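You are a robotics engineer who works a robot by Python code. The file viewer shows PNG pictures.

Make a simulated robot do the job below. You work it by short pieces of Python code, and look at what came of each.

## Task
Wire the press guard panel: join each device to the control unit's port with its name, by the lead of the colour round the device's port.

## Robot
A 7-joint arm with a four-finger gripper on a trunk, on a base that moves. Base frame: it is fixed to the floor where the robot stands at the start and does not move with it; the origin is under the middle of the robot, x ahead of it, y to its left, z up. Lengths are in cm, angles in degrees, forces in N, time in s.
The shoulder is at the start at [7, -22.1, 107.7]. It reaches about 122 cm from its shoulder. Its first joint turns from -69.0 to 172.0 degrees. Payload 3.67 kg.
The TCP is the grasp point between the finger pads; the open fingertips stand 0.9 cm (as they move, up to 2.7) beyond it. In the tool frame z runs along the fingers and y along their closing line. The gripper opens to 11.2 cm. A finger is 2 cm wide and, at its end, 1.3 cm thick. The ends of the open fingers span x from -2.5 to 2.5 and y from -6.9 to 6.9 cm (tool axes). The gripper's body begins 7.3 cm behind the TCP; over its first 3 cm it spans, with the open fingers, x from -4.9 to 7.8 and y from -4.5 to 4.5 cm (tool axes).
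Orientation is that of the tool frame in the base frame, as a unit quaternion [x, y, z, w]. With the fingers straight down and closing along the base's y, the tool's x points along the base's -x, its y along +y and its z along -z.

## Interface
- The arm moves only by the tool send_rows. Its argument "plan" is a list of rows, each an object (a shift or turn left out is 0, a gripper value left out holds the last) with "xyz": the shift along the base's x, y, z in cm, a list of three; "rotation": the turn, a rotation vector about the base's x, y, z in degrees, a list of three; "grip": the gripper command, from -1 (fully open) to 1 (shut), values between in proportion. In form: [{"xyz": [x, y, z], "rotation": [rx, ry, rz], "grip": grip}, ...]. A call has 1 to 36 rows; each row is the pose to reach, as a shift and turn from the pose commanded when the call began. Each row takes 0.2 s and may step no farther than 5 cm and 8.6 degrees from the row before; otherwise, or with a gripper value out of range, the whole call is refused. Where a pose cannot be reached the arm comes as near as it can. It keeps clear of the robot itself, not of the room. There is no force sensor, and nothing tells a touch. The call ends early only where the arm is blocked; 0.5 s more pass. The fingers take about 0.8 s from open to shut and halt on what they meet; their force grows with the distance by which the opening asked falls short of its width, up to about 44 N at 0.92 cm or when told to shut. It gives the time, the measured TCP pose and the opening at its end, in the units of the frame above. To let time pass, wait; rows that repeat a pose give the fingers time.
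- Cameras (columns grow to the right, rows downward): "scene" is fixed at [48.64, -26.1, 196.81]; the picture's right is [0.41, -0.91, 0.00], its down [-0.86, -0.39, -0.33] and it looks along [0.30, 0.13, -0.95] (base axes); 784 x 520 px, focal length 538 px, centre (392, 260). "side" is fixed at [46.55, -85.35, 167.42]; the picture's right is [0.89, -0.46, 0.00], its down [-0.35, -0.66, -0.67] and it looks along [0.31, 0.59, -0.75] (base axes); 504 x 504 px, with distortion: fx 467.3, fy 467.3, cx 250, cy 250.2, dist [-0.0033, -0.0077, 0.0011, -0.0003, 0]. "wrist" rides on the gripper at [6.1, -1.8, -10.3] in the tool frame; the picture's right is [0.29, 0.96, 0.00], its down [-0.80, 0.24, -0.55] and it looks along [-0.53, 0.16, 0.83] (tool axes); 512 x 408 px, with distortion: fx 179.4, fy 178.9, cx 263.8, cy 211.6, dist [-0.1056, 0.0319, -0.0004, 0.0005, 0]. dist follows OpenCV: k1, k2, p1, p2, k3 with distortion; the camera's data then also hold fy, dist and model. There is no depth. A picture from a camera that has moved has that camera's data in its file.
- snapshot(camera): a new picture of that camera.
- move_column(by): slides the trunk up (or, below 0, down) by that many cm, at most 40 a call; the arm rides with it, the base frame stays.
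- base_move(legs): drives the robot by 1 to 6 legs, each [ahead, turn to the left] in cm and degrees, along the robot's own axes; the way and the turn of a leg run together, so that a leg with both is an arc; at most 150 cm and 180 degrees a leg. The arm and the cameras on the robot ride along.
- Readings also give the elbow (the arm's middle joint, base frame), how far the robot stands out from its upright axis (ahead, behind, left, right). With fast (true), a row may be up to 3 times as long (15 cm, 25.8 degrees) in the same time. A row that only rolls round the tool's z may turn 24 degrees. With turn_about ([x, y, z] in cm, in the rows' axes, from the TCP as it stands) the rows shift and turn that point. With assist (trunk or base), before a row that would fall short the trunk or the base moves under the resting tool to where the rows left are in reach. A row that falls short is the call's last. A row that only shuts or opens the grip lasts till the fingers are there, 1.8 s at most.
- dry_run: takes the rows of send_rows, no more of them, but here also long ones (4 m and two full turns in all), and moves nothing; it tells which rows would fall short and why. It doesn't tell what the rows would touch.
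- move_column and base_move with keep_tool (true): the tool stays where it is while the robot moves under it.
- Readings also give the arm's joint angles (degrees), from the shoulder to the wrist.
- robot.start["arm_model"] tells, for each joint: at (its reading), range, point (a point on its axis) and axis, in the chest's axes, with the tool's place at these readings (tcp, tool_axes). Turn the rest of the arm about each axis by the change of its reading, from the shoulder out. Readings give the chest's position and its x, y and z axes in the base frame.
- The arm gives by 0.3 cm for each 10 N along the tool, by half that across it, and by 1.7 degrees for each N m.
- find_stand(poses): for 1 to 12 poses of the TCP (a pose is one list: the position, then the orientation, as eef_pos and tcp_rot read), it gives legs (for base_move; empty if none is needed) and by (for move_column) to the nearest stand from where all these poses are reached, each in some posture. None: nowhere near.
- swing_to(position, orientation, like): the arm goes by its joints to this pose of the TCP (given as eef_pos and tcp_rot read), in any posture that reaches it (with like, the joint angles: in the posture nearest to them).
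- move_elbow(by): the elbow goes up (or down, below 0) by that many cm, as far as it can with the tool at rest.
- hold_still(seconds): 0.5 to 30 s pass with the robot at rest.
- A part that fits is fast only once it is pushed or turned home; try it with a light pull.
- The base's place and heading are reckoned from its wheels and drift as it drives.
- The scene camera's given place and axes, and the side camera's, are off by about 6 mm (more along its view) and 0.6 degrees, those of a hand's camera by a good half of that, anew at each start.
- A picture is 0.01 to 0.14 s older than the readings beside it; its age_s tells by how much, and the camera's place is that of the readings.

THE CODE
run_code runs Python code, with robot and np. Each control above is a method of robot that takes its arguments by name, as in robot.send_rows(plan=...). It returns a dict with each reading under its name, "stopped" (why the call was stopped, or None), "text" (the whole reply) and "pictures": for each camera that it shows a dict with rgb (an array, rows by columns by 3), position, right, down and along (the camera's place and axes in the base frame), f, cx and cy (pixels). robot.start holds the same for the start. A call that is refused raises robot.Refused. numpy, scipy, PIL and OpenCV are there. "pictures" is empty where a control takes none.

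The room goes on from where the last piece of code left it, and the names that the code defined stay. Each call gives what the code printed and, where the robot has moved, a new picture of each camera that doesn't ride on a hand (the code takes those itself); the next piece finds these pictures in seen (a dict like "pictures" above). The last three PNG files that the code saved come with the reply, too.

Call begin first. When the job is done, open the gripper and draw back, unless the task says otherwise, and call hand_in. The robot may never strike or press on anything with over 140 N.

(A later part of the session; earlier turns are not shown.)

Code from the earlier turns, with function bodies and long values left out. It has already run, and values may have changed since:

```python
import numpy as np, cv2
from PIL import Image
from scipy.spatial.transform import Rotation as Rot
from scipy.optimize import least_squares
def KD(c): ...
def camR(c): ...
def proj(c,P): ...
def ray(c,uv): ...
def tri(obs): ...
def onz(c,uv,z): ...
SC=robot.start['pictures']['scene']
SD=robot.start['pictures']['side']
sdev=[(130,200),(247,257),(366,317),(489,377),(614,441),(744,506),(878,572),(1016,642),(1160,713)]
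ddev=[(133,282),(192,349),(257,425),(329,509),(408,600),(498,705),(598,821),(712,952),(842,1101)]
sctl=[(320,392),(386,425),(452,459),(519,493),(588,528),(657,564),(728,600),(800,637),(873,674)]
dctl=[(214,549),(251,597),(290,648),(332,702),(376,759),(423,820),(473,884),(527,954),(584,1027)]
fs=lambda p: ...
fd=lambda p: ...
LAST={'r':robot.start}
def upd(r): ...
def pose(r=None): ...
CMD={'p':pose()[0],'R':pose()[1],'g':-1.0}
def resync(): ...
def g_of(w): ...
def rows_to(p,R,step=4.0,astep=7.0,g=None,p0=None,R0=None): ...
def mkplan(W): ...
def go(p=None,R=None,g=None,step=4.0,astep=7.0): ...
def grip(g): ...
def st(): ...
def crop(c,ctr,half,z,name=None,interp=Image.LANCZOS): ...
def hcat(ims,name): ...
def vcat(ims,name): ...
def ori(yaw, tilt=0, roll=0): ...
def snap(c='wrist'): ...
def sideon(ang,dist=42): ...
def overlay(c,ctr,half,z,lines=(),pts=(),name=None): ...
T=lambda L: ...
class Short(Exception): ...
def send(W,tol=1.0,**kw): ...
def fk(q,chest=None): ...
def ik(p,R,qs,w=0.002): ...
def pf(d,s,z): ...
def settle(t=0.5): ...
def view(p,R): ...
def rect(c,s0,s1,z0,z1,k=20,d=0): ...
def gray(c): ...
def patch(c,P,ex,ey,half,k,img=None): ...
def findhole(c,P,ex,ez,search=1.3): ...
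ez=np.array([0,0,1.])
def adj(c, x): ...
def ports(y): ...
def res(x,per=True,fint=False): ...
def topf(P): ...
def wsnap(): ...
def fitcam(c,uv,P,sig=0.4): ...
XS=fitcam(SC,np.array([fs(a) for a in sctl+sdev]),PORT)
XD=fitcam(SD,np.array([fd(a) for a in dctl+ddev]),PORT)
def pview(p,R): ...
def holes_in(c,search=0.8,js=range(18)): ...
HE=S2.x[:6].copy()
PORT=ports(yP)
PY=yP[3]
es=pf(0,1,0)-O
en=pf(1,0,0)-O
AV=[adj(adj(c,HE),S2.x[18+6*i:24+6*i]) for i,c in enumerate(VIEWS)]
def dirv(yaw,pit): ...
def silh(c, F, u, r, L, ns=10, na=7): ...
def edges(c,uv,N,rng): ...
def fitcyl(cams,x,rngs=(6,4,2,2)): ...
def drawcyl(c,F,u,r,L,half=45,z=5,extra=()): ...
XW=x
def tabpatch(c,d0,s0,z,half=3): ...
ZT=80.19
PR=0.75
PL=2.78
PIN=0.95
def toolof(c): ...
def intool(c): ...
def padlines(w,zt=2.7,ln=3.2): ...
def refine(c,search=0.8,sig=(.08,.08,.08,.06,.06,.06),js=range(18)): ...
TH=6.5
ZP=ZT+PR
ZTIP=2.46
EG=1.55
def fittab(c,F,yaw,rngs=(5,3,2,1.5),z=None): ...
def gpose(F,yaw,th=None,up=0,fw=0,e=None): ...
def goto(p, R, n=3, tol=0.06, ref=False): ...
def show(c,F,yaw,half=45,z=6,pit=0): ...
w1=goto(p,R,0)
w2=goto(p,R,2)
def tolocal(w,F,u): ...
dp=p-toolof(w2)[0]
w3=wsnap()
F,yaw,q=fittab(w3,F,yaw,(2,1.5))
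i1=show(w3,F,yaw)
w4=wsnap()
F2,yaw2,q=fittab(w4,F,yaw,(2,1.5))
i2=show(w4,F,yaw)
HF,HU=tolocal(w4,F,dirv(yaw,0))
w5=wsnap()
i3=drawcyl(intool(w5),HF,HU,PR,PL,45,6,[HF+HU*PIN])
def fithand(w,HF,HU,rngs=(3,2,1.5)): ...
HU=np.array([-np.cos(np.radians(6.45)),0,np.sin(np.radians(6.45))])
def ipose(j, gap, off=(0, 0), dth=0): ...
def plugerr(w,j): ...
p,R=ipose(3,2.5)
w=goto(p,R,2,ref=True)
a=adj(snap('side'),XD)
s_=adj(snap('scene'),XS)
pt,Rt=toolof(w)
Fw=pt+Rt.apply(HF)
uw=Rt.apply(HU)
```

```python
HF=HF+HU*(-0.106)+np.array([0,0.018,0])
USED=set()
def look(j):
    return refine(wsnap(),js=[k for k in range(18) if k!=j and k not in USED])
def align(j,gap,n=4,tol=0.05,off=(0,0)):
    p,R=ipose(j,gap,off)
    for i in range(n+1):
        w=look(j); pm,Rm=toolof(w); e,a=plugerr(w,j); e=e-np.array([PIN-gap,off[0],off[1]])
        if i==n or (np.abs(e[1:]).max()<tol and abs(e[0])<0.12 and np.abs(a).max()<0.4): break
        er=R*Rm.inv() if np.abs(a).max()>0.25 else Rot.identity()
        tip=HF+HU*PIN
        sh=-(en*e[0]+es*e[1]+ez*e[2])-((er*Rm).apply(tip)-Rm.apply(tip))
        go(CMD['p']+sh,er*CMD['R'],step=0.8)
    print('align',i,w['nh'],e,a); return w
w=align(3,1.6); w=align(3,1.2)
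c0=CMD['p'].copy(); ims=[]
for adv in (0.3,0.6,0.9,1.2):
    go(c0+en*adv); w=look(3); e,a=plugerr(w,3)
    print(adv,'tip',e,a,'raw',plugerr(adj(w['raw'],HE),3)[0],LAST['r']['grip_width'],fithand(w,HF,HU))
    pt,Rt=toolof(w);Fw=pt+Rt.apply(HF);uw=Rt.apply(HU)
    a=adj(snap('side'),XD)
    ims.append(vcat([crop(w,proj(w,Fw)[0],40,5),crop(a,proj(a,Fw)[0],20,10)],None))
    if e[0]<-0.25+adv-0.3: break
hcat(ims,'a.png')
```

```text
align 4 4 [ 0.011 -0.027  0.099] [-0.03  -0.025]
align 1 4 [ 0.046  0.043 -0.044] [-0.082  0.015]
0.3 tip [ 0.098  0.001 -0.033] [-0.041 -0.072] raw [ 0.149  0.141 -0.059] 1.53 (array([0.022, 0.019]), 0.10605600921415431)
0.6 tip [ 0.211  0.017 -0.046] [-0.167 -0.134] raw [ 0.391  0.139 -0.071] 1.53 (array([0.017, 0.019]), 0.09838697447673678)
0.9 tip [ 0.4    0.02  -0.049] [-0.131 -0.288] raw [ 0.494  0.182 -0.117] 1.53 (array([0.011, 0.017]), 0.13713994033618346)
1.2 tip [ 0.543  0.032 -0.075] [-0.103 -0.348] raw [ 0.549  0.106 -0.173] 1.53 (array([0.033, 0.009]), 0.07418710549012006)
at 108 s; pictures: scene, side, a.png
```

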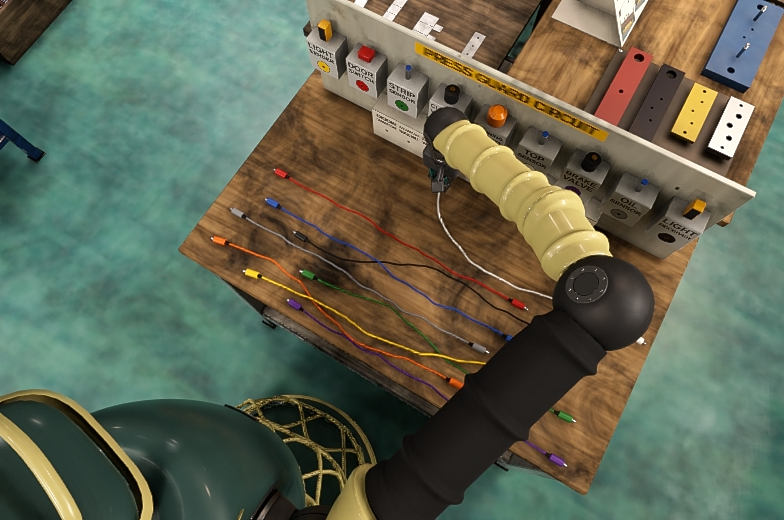

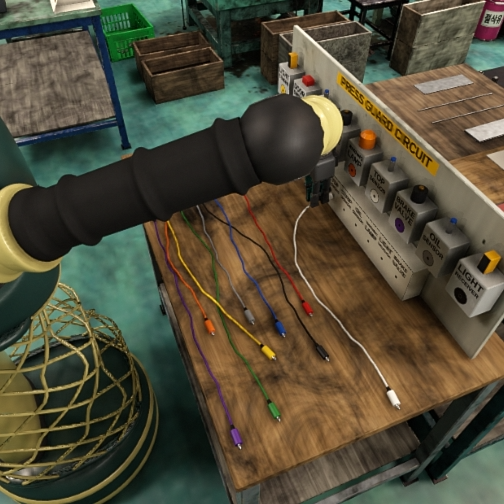

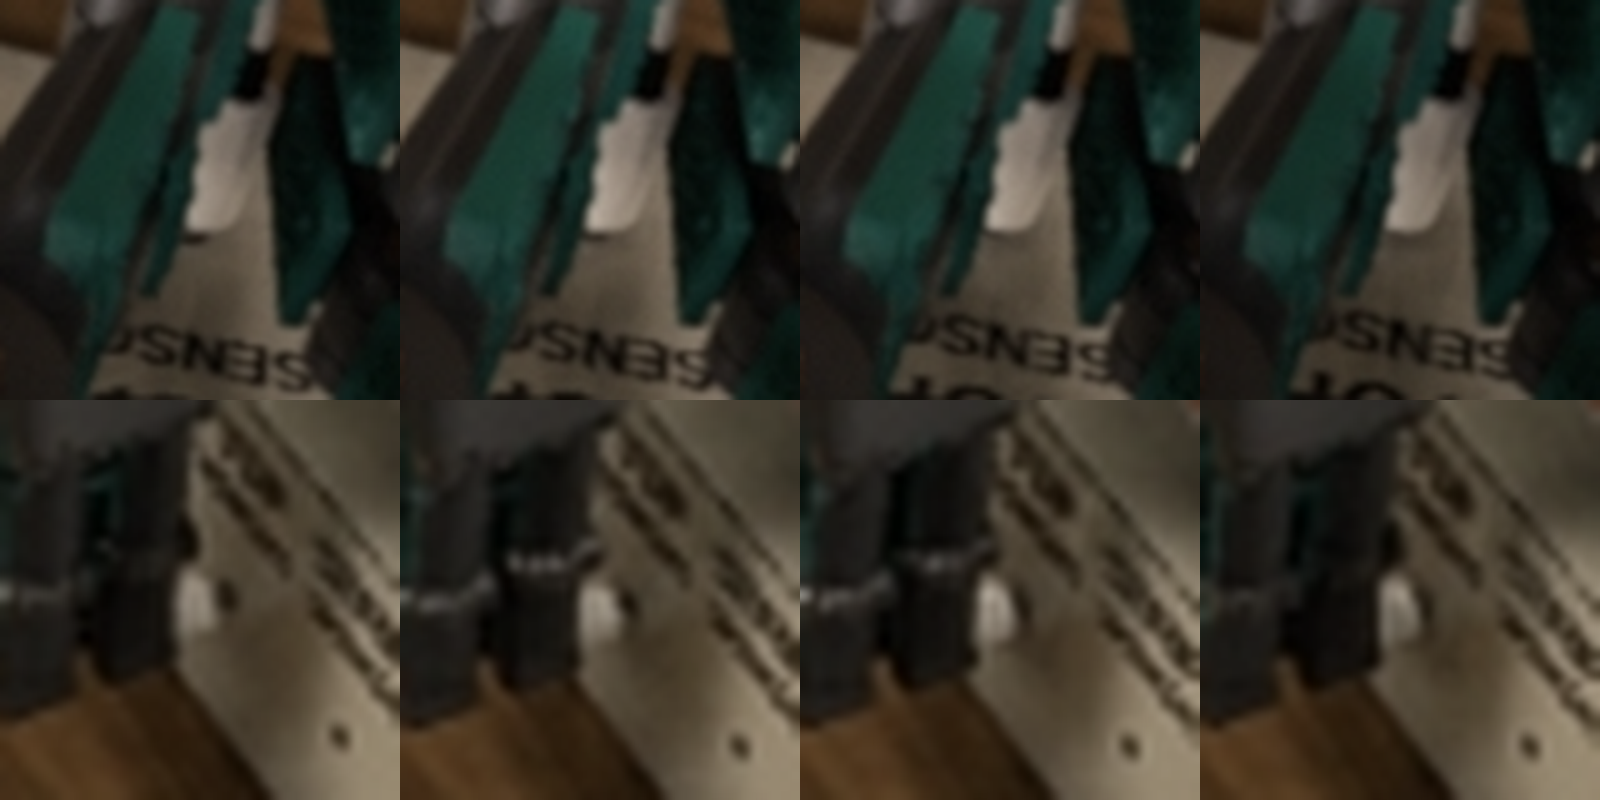

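```python
ims=[]; prev=0.543
for adv in (1.45,1.7,1.95,2.15):
    go(c0+en*adv); w=look(3); e,a=plugerr(w,3)
    print(adv,'tip',e,a,'raw',plugerr(adj(w['raw'],HE),3)[0],LAST['r']['grip_width'],fithand(w,HF,HU))
    pt,Rt=toolof(w);Fw=pt+Rt.apply(HF);uw=Rt.apply(HU)
    a=adj(snap('side'),XD)
    ims.append(vcat([crop(w,proj(w,Fw)[0],40,5),crop(a,proj(a,Fw)[0],20,10)],None))
    if e[0]>0.93 or e[0]-prev<0.04: break
    prev=e[0]
hcat(ims,'a.png');st()
```

```text
1.45 tip [ 0.907  0.043 -0.121] [-0.284 -0.337] raw [ 0.89   0.046 -0.112] 1.47 (array([0.034, 0.009]), 0.08176865267862873)
1.7 tip [ 0.941  0.043 -0.125] [-0.206 -0.449] raw [ 0.969  0.06  -0.054] 1.47 (array([0.032, 0.01 ]), 0.09553168687125643)
t 109.4 pos [105.36 -12.03  86.68] err [-0.291  0.084  0.022] rerr [ 0.026  0.889 -0.182] w 1.47 q [114.9, 24.8, 45.8, 91.3, -70.6, -56.3, 60.0] elbow [73.67, -41.84, 131.57]
at 109 s; pictures: scene, side, a.png
```

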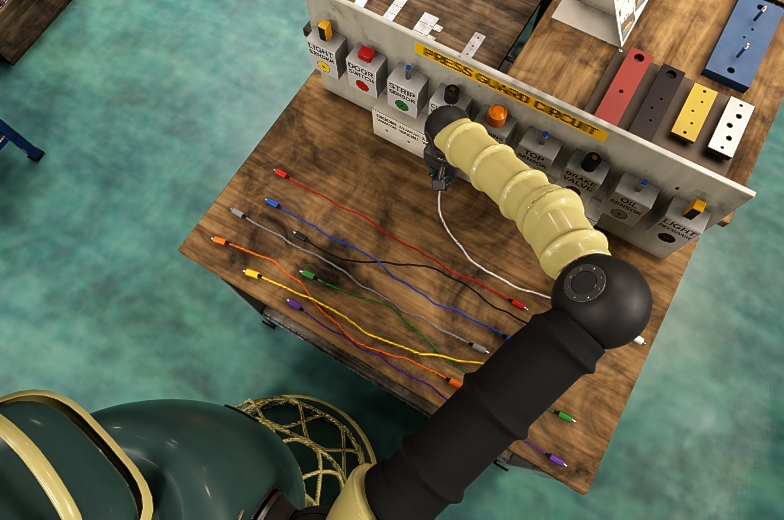

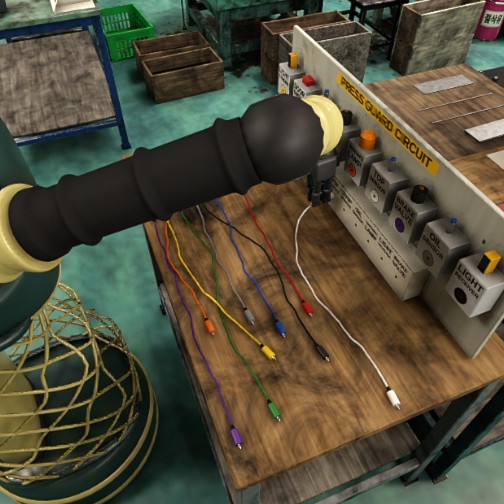

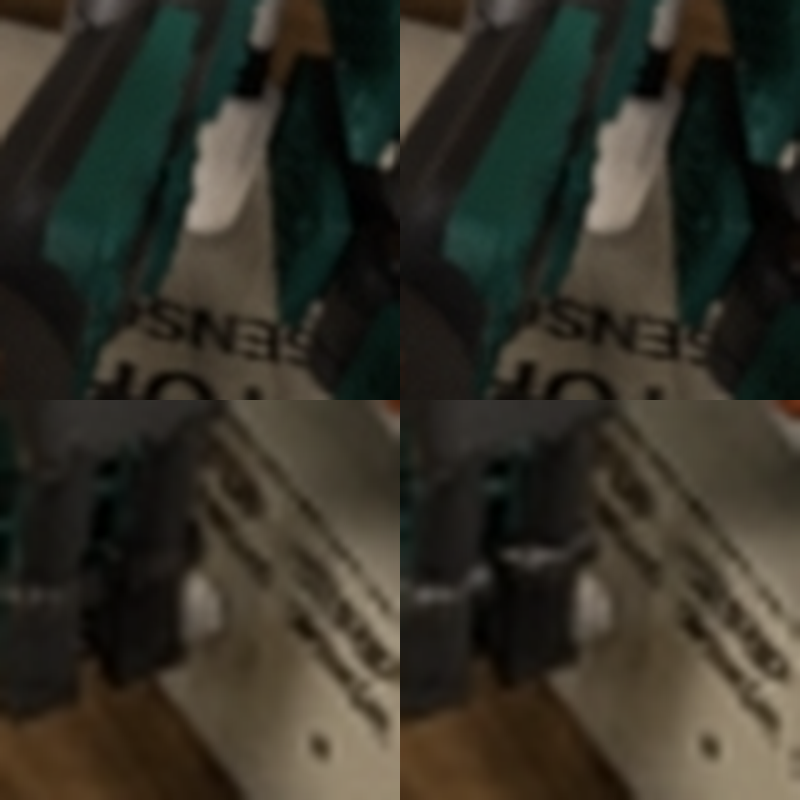

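```python
for adv in (1.2,1.0,0.9,1.55,1.2):
    go(c0+en*adv); w=look(3); e,a=plugerr(w,3); print(adv,'tip',e,a)
grip(g_of(3.2)); w=look(3)
def fitport(w,j,rngs=(3,2,1.5)):
    # gap of a seated plug: only the way along the axis is free
    x=np.array([0.0])
    for rng in rngs:
        uv,N,tag=silh(w,PORT[j]-en*x[0],en,PR,PL,12,11); e,g=edges(w,uv,N,rng)
        f=lambda y:((silh(w,PORT[j]-en*y[0],en,PR,PL,12,11)[0]-e)*N).sum(1)*np.clip(g/10,0,1)
        s=least_squares(f,x,loss='cauchy',f_scale=0.3); x=s.x
    return round(float(x[0]),3),round(float(np.median(np.abs(s.fun))),2)
print(fitport(w,3)); i1=show(w,PORT[3],PY)
USED.add(3)
go(CMD['p']-en*1.0+[0,0,3],step=1.5); go(CMD['p']-en*4+[0,0,2])
go(pf(-6,0,89),ori(PY+50,25)); w=look(3); print(w['nh'],fitport(w,3))
hcat([i1,show(w,PORT[3],PY)],'a.png')
```

```text
1.2 tip [ 0.94   0.038 -0.121] [-0.029 -0.006]
1.0 tip [ 0.938  0.036 -0.119] [-0.064  0.092]
0.9 tip [ 0.935  0.037 -0.117] [-0.001  0.213]
1.55 tip [ 0.932  0.045 -0.121] [-0.088 -0.252]
1.2 tip [ 0.933  0.042 -0.119] [-0.041 -0.131]
(0.095, 0.11)
2 (-0.08, 0.19)
at 117 s; pictures: scene, side, a.png
```

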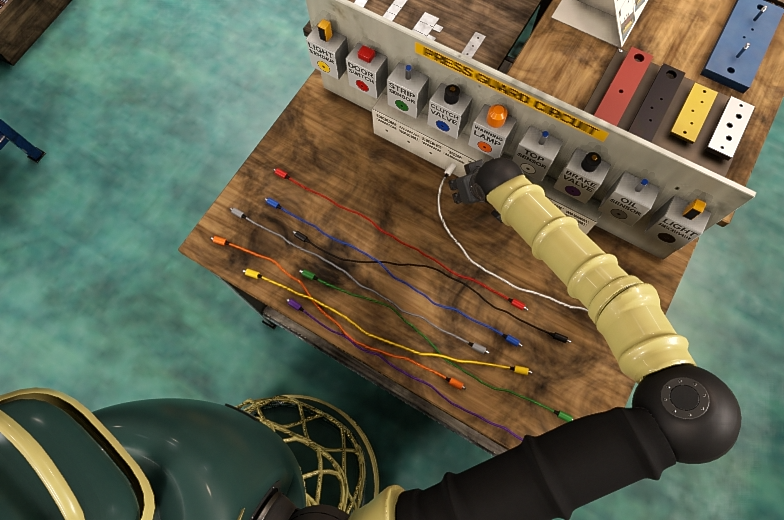

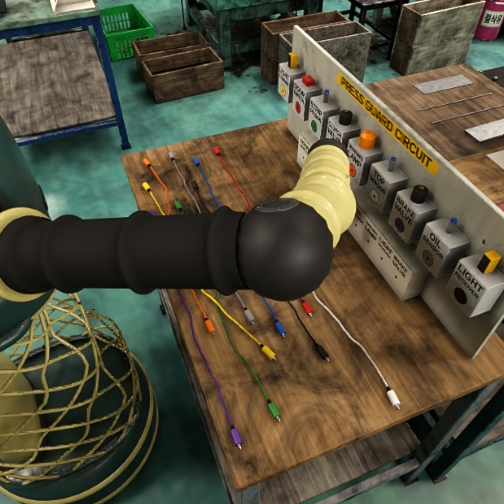

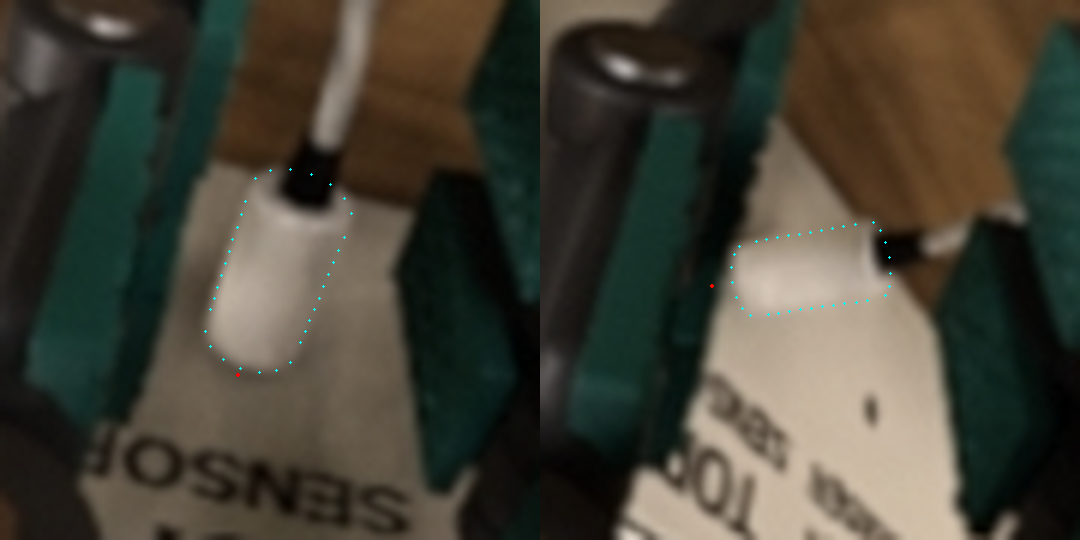

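```python
go(pf(-12,-4,99),ori(PY,25),g=-1)
TV=[]
for s_,z_,d_,tl in [(-6,104,-7,22),(-18,104,-7,22),(-30,104,-7,22),(-40,104,-7,22),(-22,92,-7,22),(-10,92,-7,22),(6,104,-7,22),(18,104,-7,22),(28,104,-7,22),(38,104,-7,22),(22,92,-7,22),(12,93,-7,22),(2,93,-7,22)]:
    go(pf(d_-1,s_,z_),ori(PY,tl+6)); settle(0.5); w=refine(wsnap(),js=[k for k in range(18) if k not in USED],sig=(.12,.12,.12,.08,.08,.08)); TV.append(w); print(s_,z_,w['nh'],w['dx'])
st()
```

```text
-6 104 11 [-0.061 -0.016 -0.04  -0.01  -0.097 -0.094]
-18 104 9 [-0.06   0.014  0.059 -0.068 -0.016 -0.023]
-30 104 8 [ 0.046 -0.024 -0.063 -0.037 -0.026  0.019]
-40 104 7 [ 0.014  0.03   0.004 -0.02  -0.072 -0.022]
-22 92 5 [-0.013 -0.022 -0.098  0.009  0.028  0.002]
-10 92 6 [-0.045 -0.169 -0.019  0.04   0.032 -0.001]
6 104 12 [-0.029 -0.001 -0.034 -0.05  -0.006 -0.046]
18 104 7 [-0.008  0.008  0.01  -0.021 -0.103  0.043]
28 104 7 [-0.051  0.004 -0.066 -0.021 -0.103 -0.016]
38 104 4 [-0.043 -0.032 -0.004  0.012 -0.031  0.018]
22 92 5 [ 0.108  0.028  0.013 -0.055  0.015  0.022]
12 93 5 [-0.082 -0.021  0.105 -0.024  0.028 -0.003]
2 93 6 [ 0.044 -0.003 -0.06  -0.018 -0.108 -0.015]
t 143.3 pos [101.06 -15.68  92.72] err [-0.069  0.    -0.28 ] rerr [-0.078  0.182 -0.403] w 11.17 q [125.1, 32.5, 42.3, 111.4, -102.5, -50.2, 87.0] elbow [67.37, -48.02, 137.47]
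at 143 s; pictures: scene, side
```

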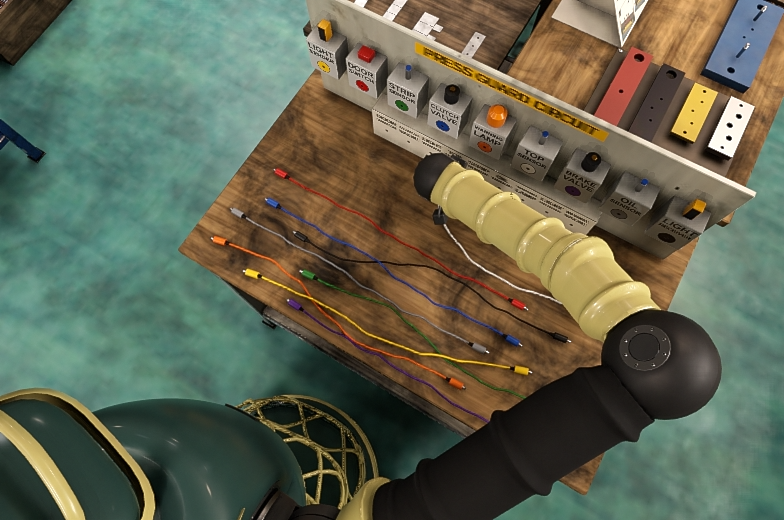

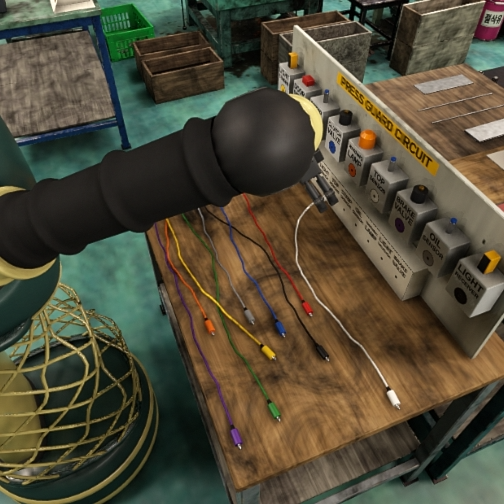

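```python
KK=16
def rpatch(c,P,hs,hz,img):
    gs=np.arange(-int(hs*KK),int(hs*KK)+1)/KK; gz=np.arange(-int(hz*KK),int(hz*KK)+1)/KK
    A,B=np.meshgrid(gs,gz); Q=P-A.reshape(-1,1)*es-B.reshape(-1,1)*ez
    uv=proj(c,Q).astype(np.float32)
    if uv[:,0].min()<1 or uv[:,1].min()<1 or uv[:,0].max()>510 or uv[:,1].max()>406: return None
    return cv2.remap(img,uv[:,0].reshape(A.shape),uv[:,1].reshape(A.shape),cv2.INTER_CUBIC)
def lum(c): return c['rgb'].astype(np.float32).mean(2)
def infov(c,P):
    X=(P-c['position'])@camR(c).T
    return X[2]>3 and np.hypot(X[0],X[1])/X[2]<1.6
def resol(c,P):
    u=proj(c,[P,P+es*0.1,P+ez*0.1]); return np.linalg.svd((u[1:]-u[0])*10)[1][1]
def match(c,P,T,hs,hz,img,sr=0.5):
    if not infov(c,P): return None
    I=rpatch(c,P,hs+sr,hz+sr,img)
    if I is None: return None
    M=cv2.matchTemplate(I,T,cv2.TM_CCOEFF_NORMED); i,k=np.unravel_index(M.argmax(),M.shape)
    if i in(0,M.shape[0]-1) or k in(0,M.shape[1]-1): return None
    sub=lambda a,b,c:0.5*(a-c)/(a-2*b+c)
    di=i+sub(*M[i-1:i+2,k])-(M.shape[0]-1)/2; dk=k+sub(*M[i,k-1:k+2])-(M.shape[1]-1)/2
    return M[i,k],-dk/KK,-di/KK
CAND=[]
for j in range(9):
    for ds in(-1.1,1.1):
        for dz in(2.8,4.4): CAND.append((PORT[j]+es*ds+ez*dz,1.25,0.75))
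for j in range(9,18):
    for ds in(-1.5,0,1.5):
        for dz in(3.35,5.2): CAND.append((PORT[j]+es*ds+ez*dz,1.25,0.875))
ALLV=TV+AV; LUM=[lum(c) for c in ALLV]
TPL=[]
for P,hs,hz in CAND:
    L=[(resol(c,P),i) for i,c in enumerate(ALLV) if infov(c,P)]; L.sort(reverse=True)
    Ps=[(r,i,rpatch(ALLV[i],P,hs,hz,LUM[i])) for r,i in L if r>4.5]; Ps=[x for x in Ps if x[2] is not None]
    for r,i,T in Ps:
        if T.std()/T.mean()<0.1: continue
        ms=[match(ALLV[k],P,T,hs,hz,LUM[k],0.25) for _,k,_ in Ps if k!=i]; ms=np.array([m for m in ms if m and m[0]>0.9])
        if len(ms)>=2 and np.abs(np.median(ms[:,1:],0)).max()<0.06:
            sh=np.vstack([ms[:,1:],[0,0]]).mean(0); TPL.append((P+es*sh[0]+ez*sh[1],hs,hz,T,r,len(ms))); break
print(len(CAND),len(TPL),np.round([t[4] for t in TPL],0))
im=Image.new('L',(92*KK,26*KK))
for P,hs,hz,T,r,n in TPL:
    d,s_,z=topf(P); im.paste(Image.fromarray(T.clip(0,255).astype(np.uint8)),(int((46-s_-hs)*KK),int((106-z-hz)*KK)))
im.save('a.png')
def refine(c,search=0.8,sig=(.12,.12,.12,.06,.06,.06),js=range(18),tpl=True):
    hs=holes_in(c,search,js); uv=[h[1] for h in hs];P=[PORT[h[0]] for h in hs]; sg=[0.08]*len(hs); nh=len(hs)
    if tpl:
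        img=lum(c)
        for Q,a,b,T,r,n in TPL:
            if not infov(c,Q) or resol(c,Q)<4.5: continue
            m=match(c,Q,T,a,b,img,0.5)
            if m and m[0]>0.87: uv.append(proj(c,Q+es*m[1]+ez*m[2])[0]);P.append(Q);sg.append(0.25)
    d=dict(c); d['nh']=(nh,len(P)-nh); d['dx']=np.zeros(6); d['rms']=0
    if not P: return d
    uv=np.array(uv);P=np.array(P);sg=np.array(sg)[:,None]
    f=lambda x:np.r_[((proj(adj(c,x),P)-uv)/sg).ravel(),x/np.array(sig)]
    s=least_squares(f,np.zeros(6),loss='soft_l1'); s=least_squares(f,s.x,loss='cauchy',f_scale=1.5)
    d=adj(d,s.x); d['dx']=s.x; d['rms']=float(np.median(np.abs(s.fun[:-6]))); return d
tipL=HF+HU*PIN
for c in [w3,w5]+TV[:13:2]:
    c=adj(c['raw'],HE); c['raw']=c
    a=refine(c,js=[k for k in range(18) if k!=3],tpl=False); b=refine(c,js=[])
    fa=toolof(a);fb=toolof(b); print(a['nh'],b['nh'],round(b['rms'],2),topf(fa[0]+fa[1].apply(tipL))-topf(fb[0]+fb[1].apply(tipL)))
```

```text
90 73 [ 7.  7.  7.  7. 11.  8.  7.  8.  9. 11.  8.  9.  6. 10. 11.  7.  8.  9.  9.  9.  7.  7.  7.  7.  7.  8.  7.  8.  7.  8.  7.  7.  7.  8.  7.  8.  7.  8.  8.
  8.  8.  7.  8.  8.  8. 12. 12. 13. 11. 12.  7. 11.  7. 11. 11. 10.  8. 11. 12. 12.  8.  9. 11. 11.  8. 10.  8.  8.  8.  8. 10. 10. 10.]
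(2, 0) (0, 5) 0.28 [ 0.013 -0.029 -0.002]
(3, 0) (0, 5) 0.22 [ 0.007 -0.025  0.   ]
(11, 0) (0, 13) 0.26 [ 0.026  0.006 -0.017]
(8, 0) (0, 8) 0.13 [ 0.022  0.006 -0.012]
(5, 0) (0, 9) 0.21 [ 0.015  0.004 -0.01 ]
(12, 0) (0, 10) 0.24 [ 0.022 -0.001 -0.003]
(7, 0) (0, 13) 0.15 [ 0.019  0.015 -0.007]
(5, 0) (0, 15) 0.17 [ 0.017  0.003 -0.018]
(6, 0) (0, 18) 0.19 [ 0.023  0.006 -0.019]
at 143 s; pictures: a.png
```

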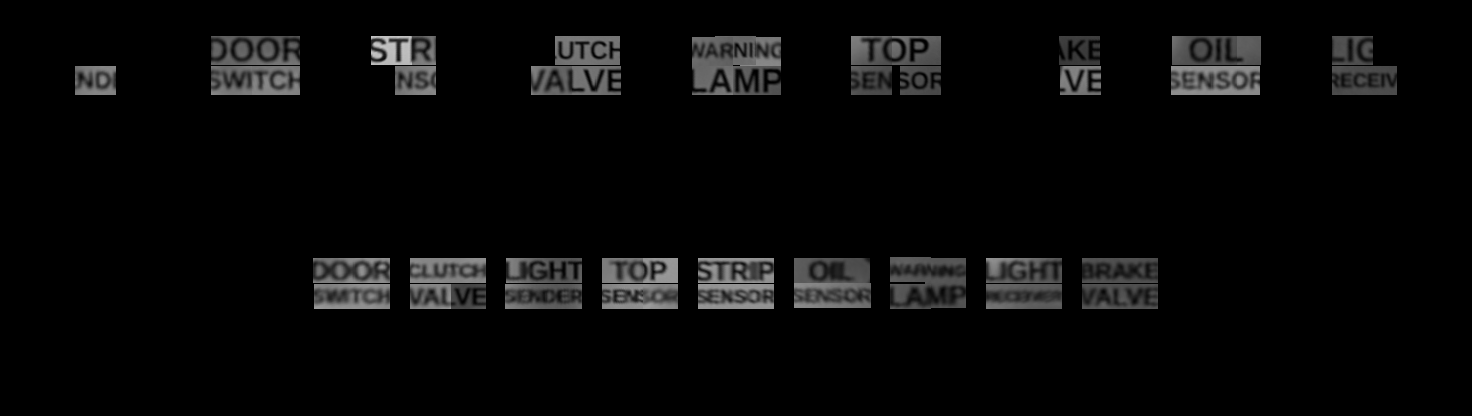

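```python
XS=fitcam(SC,np.array([fs(a) for a in sctl+sdev]),PORT); XD=fitcam(SD,np.array([fd(a) for a in dctl+ddev]),PORT)
SC2=adj(SC,XS);SD2=adj(SD,XD)
def fromclick(c,tip,boot):
    a,b=onz(c,[tip,boot],ZP); u=(a-b)/np.linalg.norm(a-b); m=(a+b)/2
    return m+u*1.41,np.degrees(np.arctan2(u[1],u[0]))
c1=lambda p:((p[0]+.5)/5-.5+170,(p[1]+.5)/5-.5+140); c2=lambda p:((p[0]+.5)/5-.5+400,(p[1]+.5)/5-.5+260)
CL={'redL':((520,149),(596,189)),'blueL':((479,296),(552,340)),'grayL':((303,345),(378,386)),'blackL':((618,461),(690,503)),'orangeL':((208,492),(294,517)),'yellowL':((367,656),(456,683)),'greenL':((651,657),(735,694)),'purpleL':((589,801),(662,851)),'whiteL':((1060,209),(1136,250))}
CR={'redR':((640,246),(543,197)),'blueR':((609,427),(514,375)),'blackR':((856,407),(750,370)),'grayR':((445,461),(346,416)),'yellowR':((660,561),(552,541)),'orangeR':((326,639),(230,594)),'greenR':((880,806),(772,759)),'purpleR':((834,1029),(730,968))}
PL0={k:fromclick(SC2,c1(a),c1(b)) for k,(a,b) in CL.items()}; PL0.update({k:fromclick(SC2,c2(a),c2(b)) for k,(a,b) in CR.items()})
for k,(F,y) in PL0.items(): print(k,F.round(1),topf(F).round(1),round(y))
def coarse(c,F,yaw,span=1.4,yspan=12,z=None):
    z=ZP if z is None else z
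    img=cv2.GaussianBlur(np.sqrt(c['rgb'].astype(np.float32)),(0,0),0.8); best=(-1,)
    g=np.arange(-span,span+.01,0.12); DX,DY=[a.ravel() for a in np.meshgrid(g,g)]
    for dy in np.arange(-yspan,yspan+.1,3):
        u=dirv(yaw+dy,0); F0=np.r_[(F-dirv(yaw,0)*PL/2+u*PL/2)[:2],z]
        uv,N,tag=silh(c,F0,u,PR,PL); m=F0-u*PL/2
        sh=proj(c,m+np.c_[DX,DY,0*DX])-proj(c,m)
        def S(k):
            X=(uv[None]+k*N[None]+sh[:,None]).astype(np.float32); return cv2.remap(img,X[...,0],X[...,1],cv2.INTER_LINEAR)
        a,b=S(-1.5),S(1.5); D=np.minimum(np.linalg.norm(a-b,axis=2),3.5)
        inn=S(-3.0)[:,tag<3]; ch=inn/np.linalg.norm(inn,axis=2,keepdims=True).clip(1e-3)
        sc=sum(D[:,tag==t].mean(1)*wt for t,wt in zip(range(4),(1,1,.8,.4)))-25*np.linalg.norm(ch.std(1),axis=1)-0.1*(DX**2+DY**2)
        i=sc.argmax()
        if sc[i]>best[0] or len(best)==1: best=(sc[i],F0+[DX[i],DY[i],0],yaw+dy)
    return best[1],best[2],best[0]
def check(W):
    for k in range(0,1):
        sub=W if len(W)<=36 else [W[i] for i in np.linspace(0,len(W)-1,36).astype(int)]
        t=robot.dry_run(plan=mkplan(sub))['text']
        if 'every row is in reach' not in t: print('DRY',t); return False
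    return True
def path(L,step=4.0,astep=7.0,force=False):
    W=[];p0,R0=CMD['p'],CMD['R']
    for p,R in L:
        p=np.array(p,float); W+=rows_to(p,R,step,astep,None,p0,R0); p0,R0=p,R
    if not force and not check(W): raise Short()
    return send(W)
def wrap(a): return (a+180)%360-180
def yawof(R): v=R.apply([-1,0,0]); return np.degrees(np.arctan2(v[1],v[0]))
def travel(p,R,z=97,step=4.0):
    # up, over (turning by way of the panel's heading), down
    p0,R0=CMD['p'].copy(),CMD['R']; L=[]
    a=p0.copy();a[2]=max(z,p0[2]); b=np.array(p,float);b[2]=max(z,p[2])
    if a[2]>p0[2]+.1: L.append((a,R0))
    y0,y1=wrap(yawof(R0)-PY),wrap(yawof(R)-PY)
    if abs(y1-y0)>120: L.append(((a+b)/2,ori(PY+(y0+y1)/2,TH)))
    L.append((b,R))
    if b[2]>p[2]+.1: L.append((np.array(p,float),R))
    return path(L,step)
G={}
def hover(F,yaw,w_open=3.3,z=97):
    if abs(CMD['g']-g_of(w_open))>1e-3: grip(g_of(w_open))
    p,R=gpose(F,yaw,up=3.5,fw=3.5); travel(p,R,z); w1=wsnap()
    F,yaw,sc=coarse(w1,F,yaw); F,yaw,q=fittab(w1,F,yaw,(2.5,2,1.5)); print('v1',F,round(yaw,1),round(sc,1),round(q,2)); i1=show(w1,F,yaw,60,4)
    p,R=gpose(F,yaw,up=2.0); go(p+[0,0,1.5],R); go(p,R); w2=wsnap()
    F2,yaw2,q=fittab(w2,F,yaw,(3,2,1.5)); print('v2',F2,round(yaw2,1),round(q,2),'along',round((F2-F)@dirv(yaw,0),2)); i2=show(w2,F2,yaw2,60,4)
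    G.update(F=F2,yaw=(yaw+yaw2)/2,w=w2,w1=w1); hcat([i1,i2,crop(w1,(256,150),(200,120),2)],'a.png')
def grasp():
    global HF,HU
    F,yaw,w=G['F'],G['yaw'],G['w']
    for up in (0.8,-0.04):
        p,R=gpose(F,yaw,up=up); pm,Rm=toolof(w)
        go(CMD['p']+p-pm,R*Rm.inv()*CMD['R'],step=0.6); w=wsnap()
        F,y2,q=fittab(w,F,yaw,(2,1.5))
    print('down',toolof(w)[0]-p,round(y2-yaw,1),round(q,2))
    pm,Rm=toolof(w); th=np.degrees(np.arcsin(-Rm.apply([1,0,0])[2]))
    HU=np.array([-np.cos(np.radians(th)),0,np.sin(np.radians(th))])
    HF=tolocal(w,F,dirv(yaw,0))[0]; print('before',HF,round(th,2)); i1=drawcyl(intool(w),HF,HU,PR,PL,40,5)
    grip(g_of(2.0)); grip(g_of(0.6)); w4=wsnap(); HF[1]=0.02
    a=fithand(w4,HF,HU)
    go(CMD['p']+[0,0,2],step=1); w5=wsnap(); b=fithand(w5,HF,HU)
    print('width',LAST['r']['grip_width'],'shut',a,'lifted',b)
    HF=HF+HU*b[0][0]+[0,b[0][1],0]; print('HF',HF)
    hcat([i1,drawcyl(intool(w4),HF,HU,PR,PL,40,5),drawcyl(intool(w5),HF,HU,PR,PL,40,5)],'b.png')
go(pf(-14,4,98),ori(PY,TH))
hover(*PL0['redL']); st()
```

```text
fit [-0.992  0.725  0.198 -0.165 -0.272  0.095] 0.15376762338327166
fit [-0.839  0.464 -0.871  0.324  0.317  0.193] 0.13929880791424618
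redL [92.6 25.9 80.9] [-21.   42.4  80.9] 85
blueL [84.9 24.  80.9] [-28.5  39.7  80.9] 82
grayL [79.4 30.4 80.9] [-34.7  45.4  80.9] 85
blackL [80.2 14.3 80.9] [-32.1  29.4  80.9] 83
orangeL [71.3 30.7 80.9] [-42.8  44.8  80.9] 97
yellowL [67.4 20.1 80.9] [-45.5  33.8  80.9] 97
greenL [72.5  8.4 80.9] [-39.2  22.7  80.9] 90
purpleL [65.3  7.9 80.9] [-46.2  21.5  80.9] 80
whiteL [100.3   0.9  80.9] [-10.7  18.4  80.9] 83
redR [ 85.2 -39.7  80.9] [-21.1 -23.6  80.9] -94
blueR [ 77.2 -41.2  80.9] [-29.  -26.   80.9] -96
blackR [ 82.2 -50.5  80.9] [-23.  -34.7  80.9] -86
grayR [ 72.9 -35.3  80.9] [-33.9 -20.6  80.9] -91
yellowR [ 72.4 -45.1  80.9] [-33.3 -30.4  80.9] -76
orangeR [ 63.8 -33.5  80.9] [-43.1 -19.8  80.9] -91
greenR [ 66.9 -56.6  80.9] [-37.5 -42.4  80.9] -89
purpleR [ 58.  -57.6  80.9] [-46.2 -44.4  80.9] -96
v1 [92.584 26.001 80.94 ] 83.2 8.2 0.68
v2 [92.696 26.084 80.94 ] 83.6 0.79 along 0.1
t 150.7 pos [92.13 21.61 84.99] err [ 0.051 -0.129  0.073] rerr [-0.167 -0.076 -0.309] w 3.31 q [103.9, 5.4, 65.1, 90.4, -74.7, -60.8, -4.5] elbow [79.7, -24.04, 124.74]
at 151 s; pictures: scene, side, a.png
```

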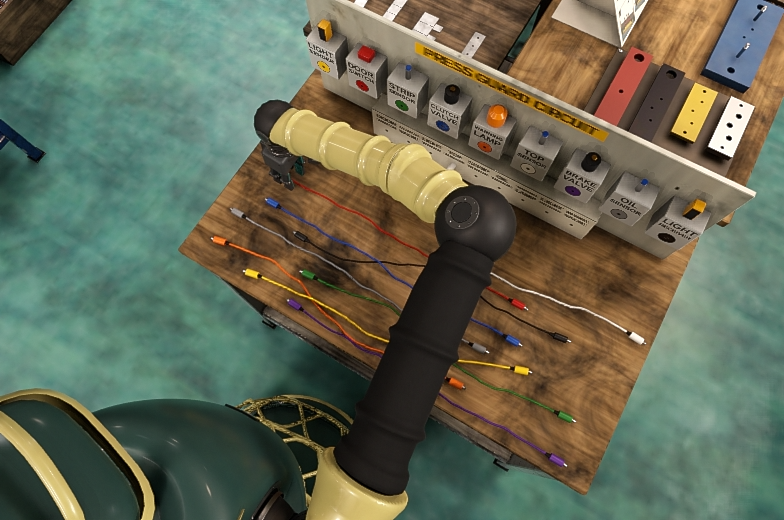

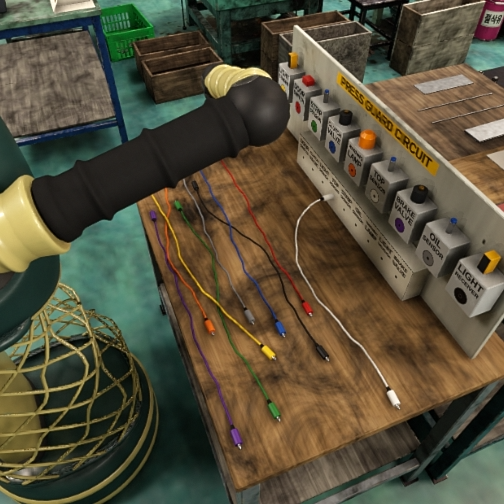

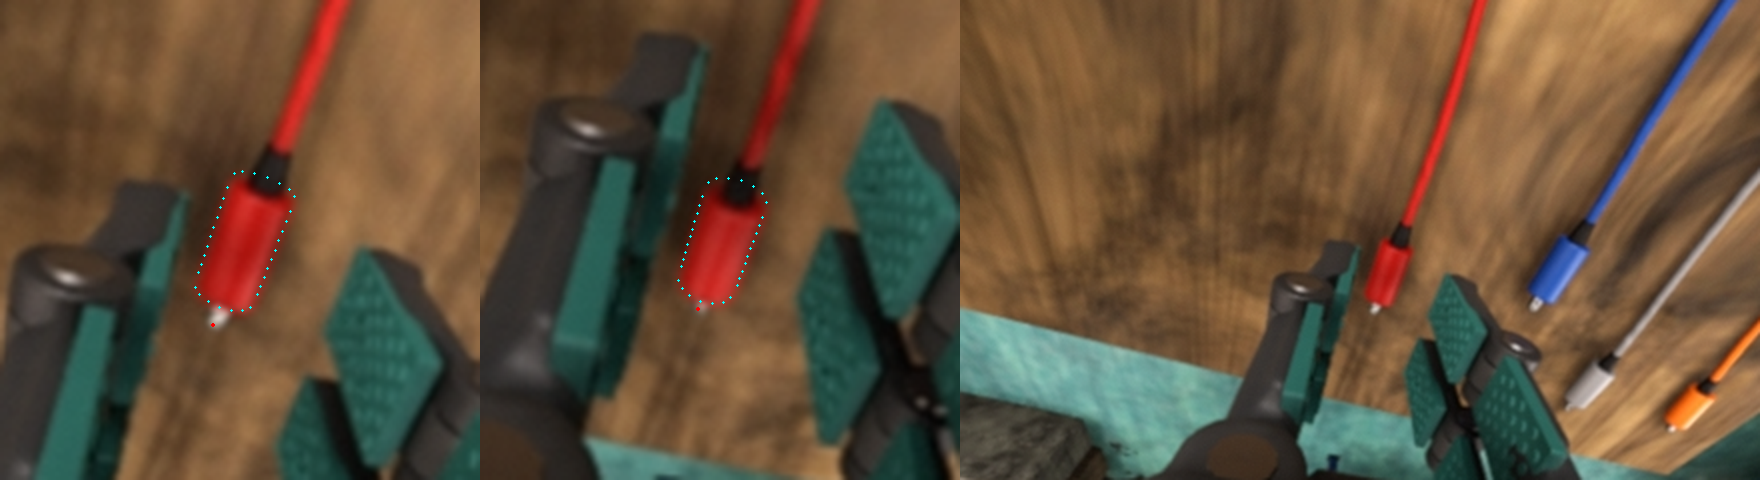

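```python
def grasp():
    global HF,HU
    F,yaw,w=G['F'],G['yaw'],G['w']
    for up in (0.8,-0.13):
        p,R=gpose(F,yaw,up=up); pm,Rm=toolof(w)
        go(CMD['p']+p-pm,R*Rm.inv()*CMD['R'],step=0.6); w=wsnap()
        F,y2,q=fittab(w,F,yaw,(2,1.5))
    pm,Rm=toolof(w); th=np.degrees(np.arcsin(-Rm.apply([1,0,0])[2]))
    dz=pm[2]-gpose(F,yaw,th)[0][2]
    print('down dz',round(dz,2),'reading',pose()[0][2],'dyaw',round(y2-yaw,1),round(q,2))
    if dz>0.25: print('too high: something under the fingers?'); raise Short()
    F,y2,q=fittab(w,F,yaw,(2,1.5),z=ZP+dz)
    HU=np.array([-np.cos(np.radians(th)),0,np.sin(np.radians(th))])
    HF=tolocal(w,F,dirv(yaw,0))[0]; print('before',HF,round(th,2)); i1=drawcyl(intool(w),HF,HU,PR,PL,40,5)
    grip(g_of(2.0)); grip(g_of(0.6)); w4=wsnap(); HF[1]=0.02
    a=fithand(w4,HF,HU)
    go(CMD['p']+[0,0,2],step=1); w5=wsnap(); b=fithand(w5,HF,HU)
    print('width',LAST['r']['grip_width'],'shut',a,'lifted',b)
    HF=HF+HU*b[0][0]+[0,b[0][1],0]; print('HF',HF)
    G['ims']=[i1,drawcyl(intool(w4),HF,HU,PR,PL,40,5),drawcyl(intool(w5),HF,HU,PR,PL,40,5)]; hcat(G['ims'],'b.png')
    if not 1.3<LAST['r']['grip_width']<1.7: raise Short()
OFF=(0.02,-0.09)
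def carry(j,z=100):
    p,R=ipose(j,7,OFF); travel(p,R,z,step=3)
    p,R=ipose(j,3,OFF); go(p,R,step=2)
    w=align(j,1.7,2,0.08,OFF); w=align(j,1.3,4,0.05,OFF)
    fh=fithand(w,HF,HU); print('in hand',fh)
    pt,Rt=toolof(w);Fw=pt+Rt.apply(HF);uw=Rt.apply(HU); a=adj(snap('side'),XD)
    hcat(G['ims'][:1]+G['ims'][2:]+[drawcyl(w,Fw,uw,PR,PL,40,5,[Fw+uw*PIN,PORT[j]]),drawcyl(a,Fw,uw,PR,PL,20,10,[Fw+uw*PIN,PORT[j]])],'b.png')
    return fh
grasp(); carry(0); st()
```

```text
down dz -0.04 reading 82.9 dyaw 0.1 0.82
before [-3.833 -0.065  2.446] 6.67
width 1.55 shut (array([ 0.118, -0.017]), 0.1195865223513353) lifted (array([ 0.12 , -0.014]), 0.12324417710454089)
HF [-3.952  0.006  2.46 ]
align 1 (2, 2) [-0.083  0.057 -0.007] [-0.097 -0.068]
align 1 (2, 3) [-0.041 -0.043 -0.049] [-0.113 -0.013]
in hand (array([ 0.008, -0.05 ]), 0.10781006170313191)
t 167.0 pos [106.1    5.91  86.6 ] err [ 0.02  -0.059 -0.049] rerr [0.024 0.013 0.041] w 1.55 q [111.5, 9.4, 50.6, 82.4, -67.4, -57.8, 67.3] elbow [78.01, -27.83, 130.84]
at 167 s; pictures: scene, side, b.png
```

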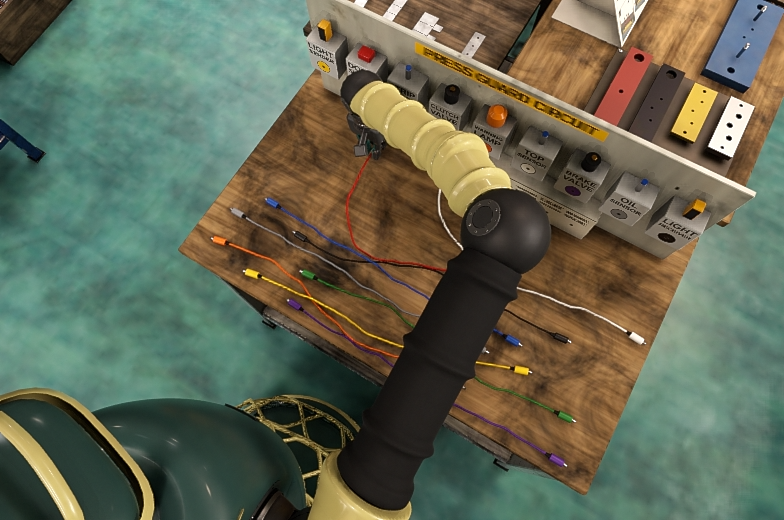

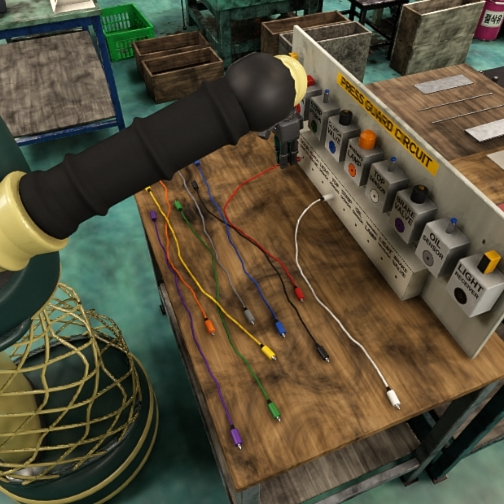

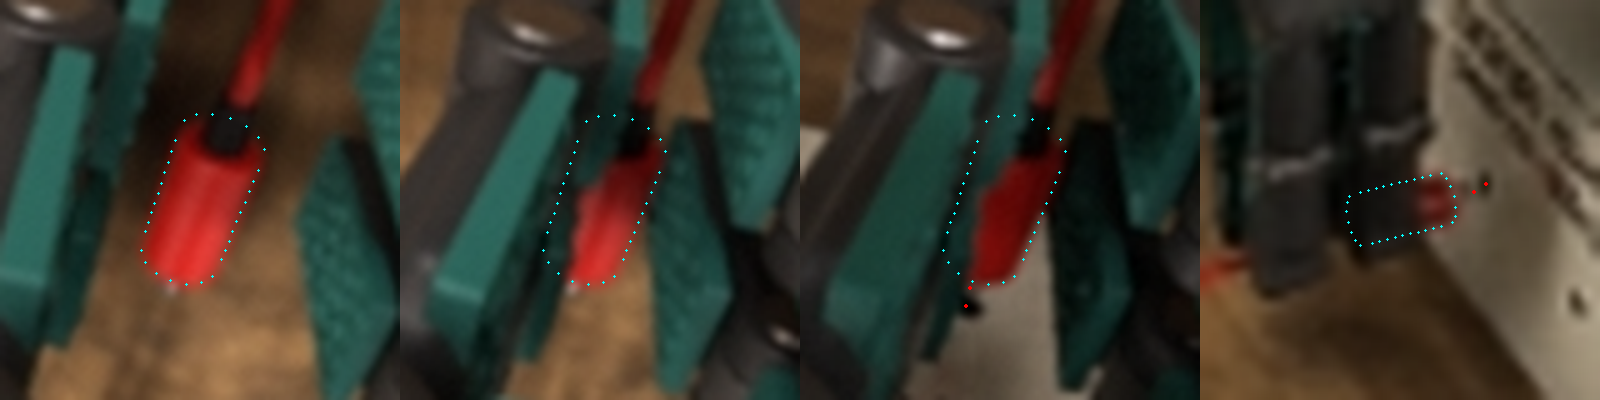

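```python
def push(j):
    w=look(j); e0,a=plugerr(w,j); c0=CMD['p']-en*e0[0]   # command at which the tip would be at the face
    G['c0']=c0; prev=-9; home=False
    for adv in (0.25,0.6,0.95,1.25,1.5,1.7,1.9):
        go(c0+en*adv); w=look(j); e,a=plugerr(w,j); fh=fithand(w,HF,HU)[0]
        print(' adv',adv,'tip',e,a.round(2),'slip',fh.round(2),w['nh'],LAST['r']['grip_width'])
        if adv>=0.6 and adv-e[0]>0.55 and e[0]<0.2:
            print('MISSED'); go(c0-en*0.4); return False
        if e[0]>0.8 and e[0]-prev<0.07 and adv-e[0]>0.45: home=True; break
        prev=e[0]
    G['deep']=e.copy()
    if not home: print('NOT SURE'); go(c0+en*e[0]); return False
    go(c0+en*(e[0]-0.3)); w=look(j); e2,a=plugerr(w,j); print(' pull tip',e2,a.round(2))
    go(c0+en*(e[0]+0.35)); go(c0+en*e[0])
    return abs(e2[0]-e[0])<0.08
def release(j):
    grip(g_of(3.2)); w=look(j); USED.add(j); print('gap',fitport(w,j)); i1=show(w,PORT[j],PY,40,5)
    go(CMD['p']-en*1.0+[0,0,3],step=1.5); go(CMD['p']-en*5+[0,0,3]); w=look(j); print('gap',fitport(w,j))
    hcat([i1,show(w,PORT[j],PY,40,5)],'c.png')
if push(0): release(0)
```

```text
adv 0.25 tip [ 0.164  0.016 -0.13 ] [ 0.09 -0.05] slip [ 0.11 -0.04] (2, 2) 1.48
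 adv 0.6 tip [ 0.364  0.017 -0.135] [ 0.07 -0.22] slip [ 0.11 -0.05] (2, 3) 1.48
 adv 0.95 tip [ 0.696  0.028 -0.118] [-0.04 -0.21] slip [ 0.09 -0.07] (2, 3) 1.48
 adv 1.25 tip [ 0.893  0.024 -0.122] [-0.12 -0.46] slip [ 0.11 -0.07] (2, 3) 1.48
 adv 1.5 tip [ 0.884  0.032 -0.111] [-0.03 -0.89] slip [ 0.11 -0.08] (2, 4) 1.48
 pull tip [ 0.869  0.03  -0.094] [0.15 0.19]
gap (0.093, 0.27)
gap (0.112, 0.4)
at 175 s; pictures: scene, side, c.png
```

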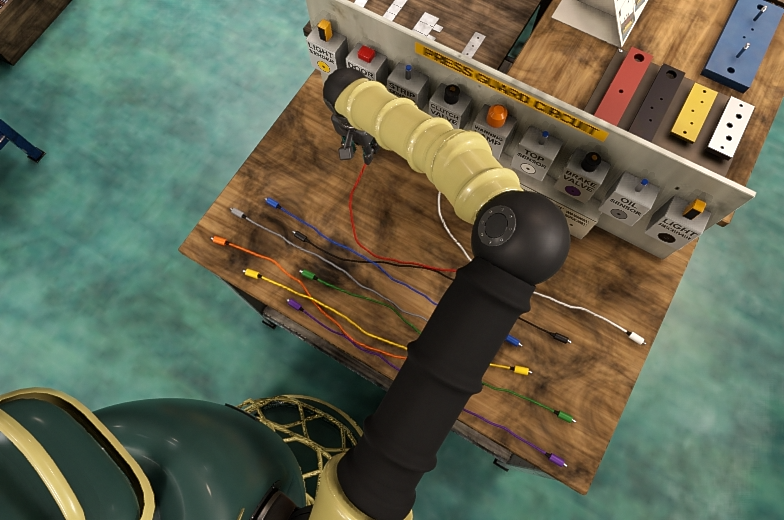

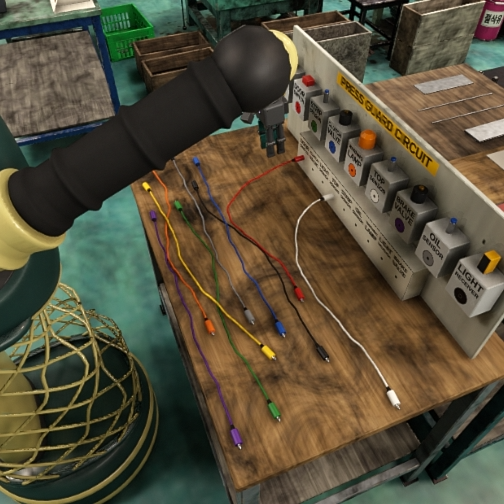

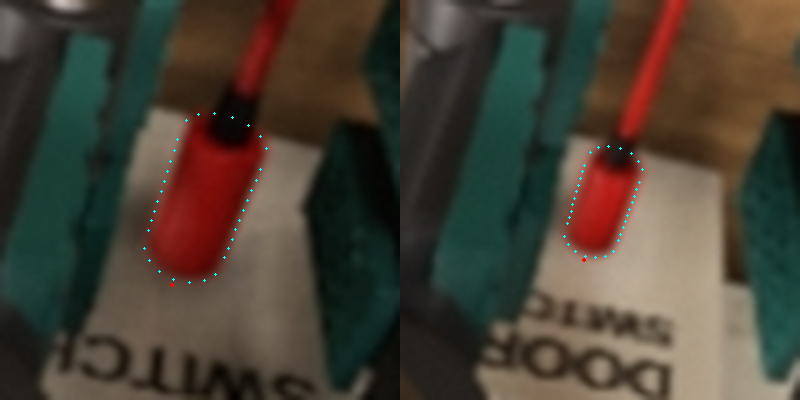

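```python
OFF=(0.02,-0.07)
hover(*PL0['blueL']); st()
```

```text
v1 [85.092 24.363 80.94 ] 81.9 10.1 0.91
v2 [84.976 24.115 80.94 ] 82.6 0.82 along -0.26
t 181.6 pos [84.62 20.16 84.94] err [0.13  0.046 0.023] rerr [-0.159 -0.006 -0.221] w 3.26 q [107.5, 7.0, 63.2, 102.0, -77.4, -56.9, 6.3] elbow [78.67, -25.37, 127.91]
at 182 s; pictures: scene, side, a.png
```

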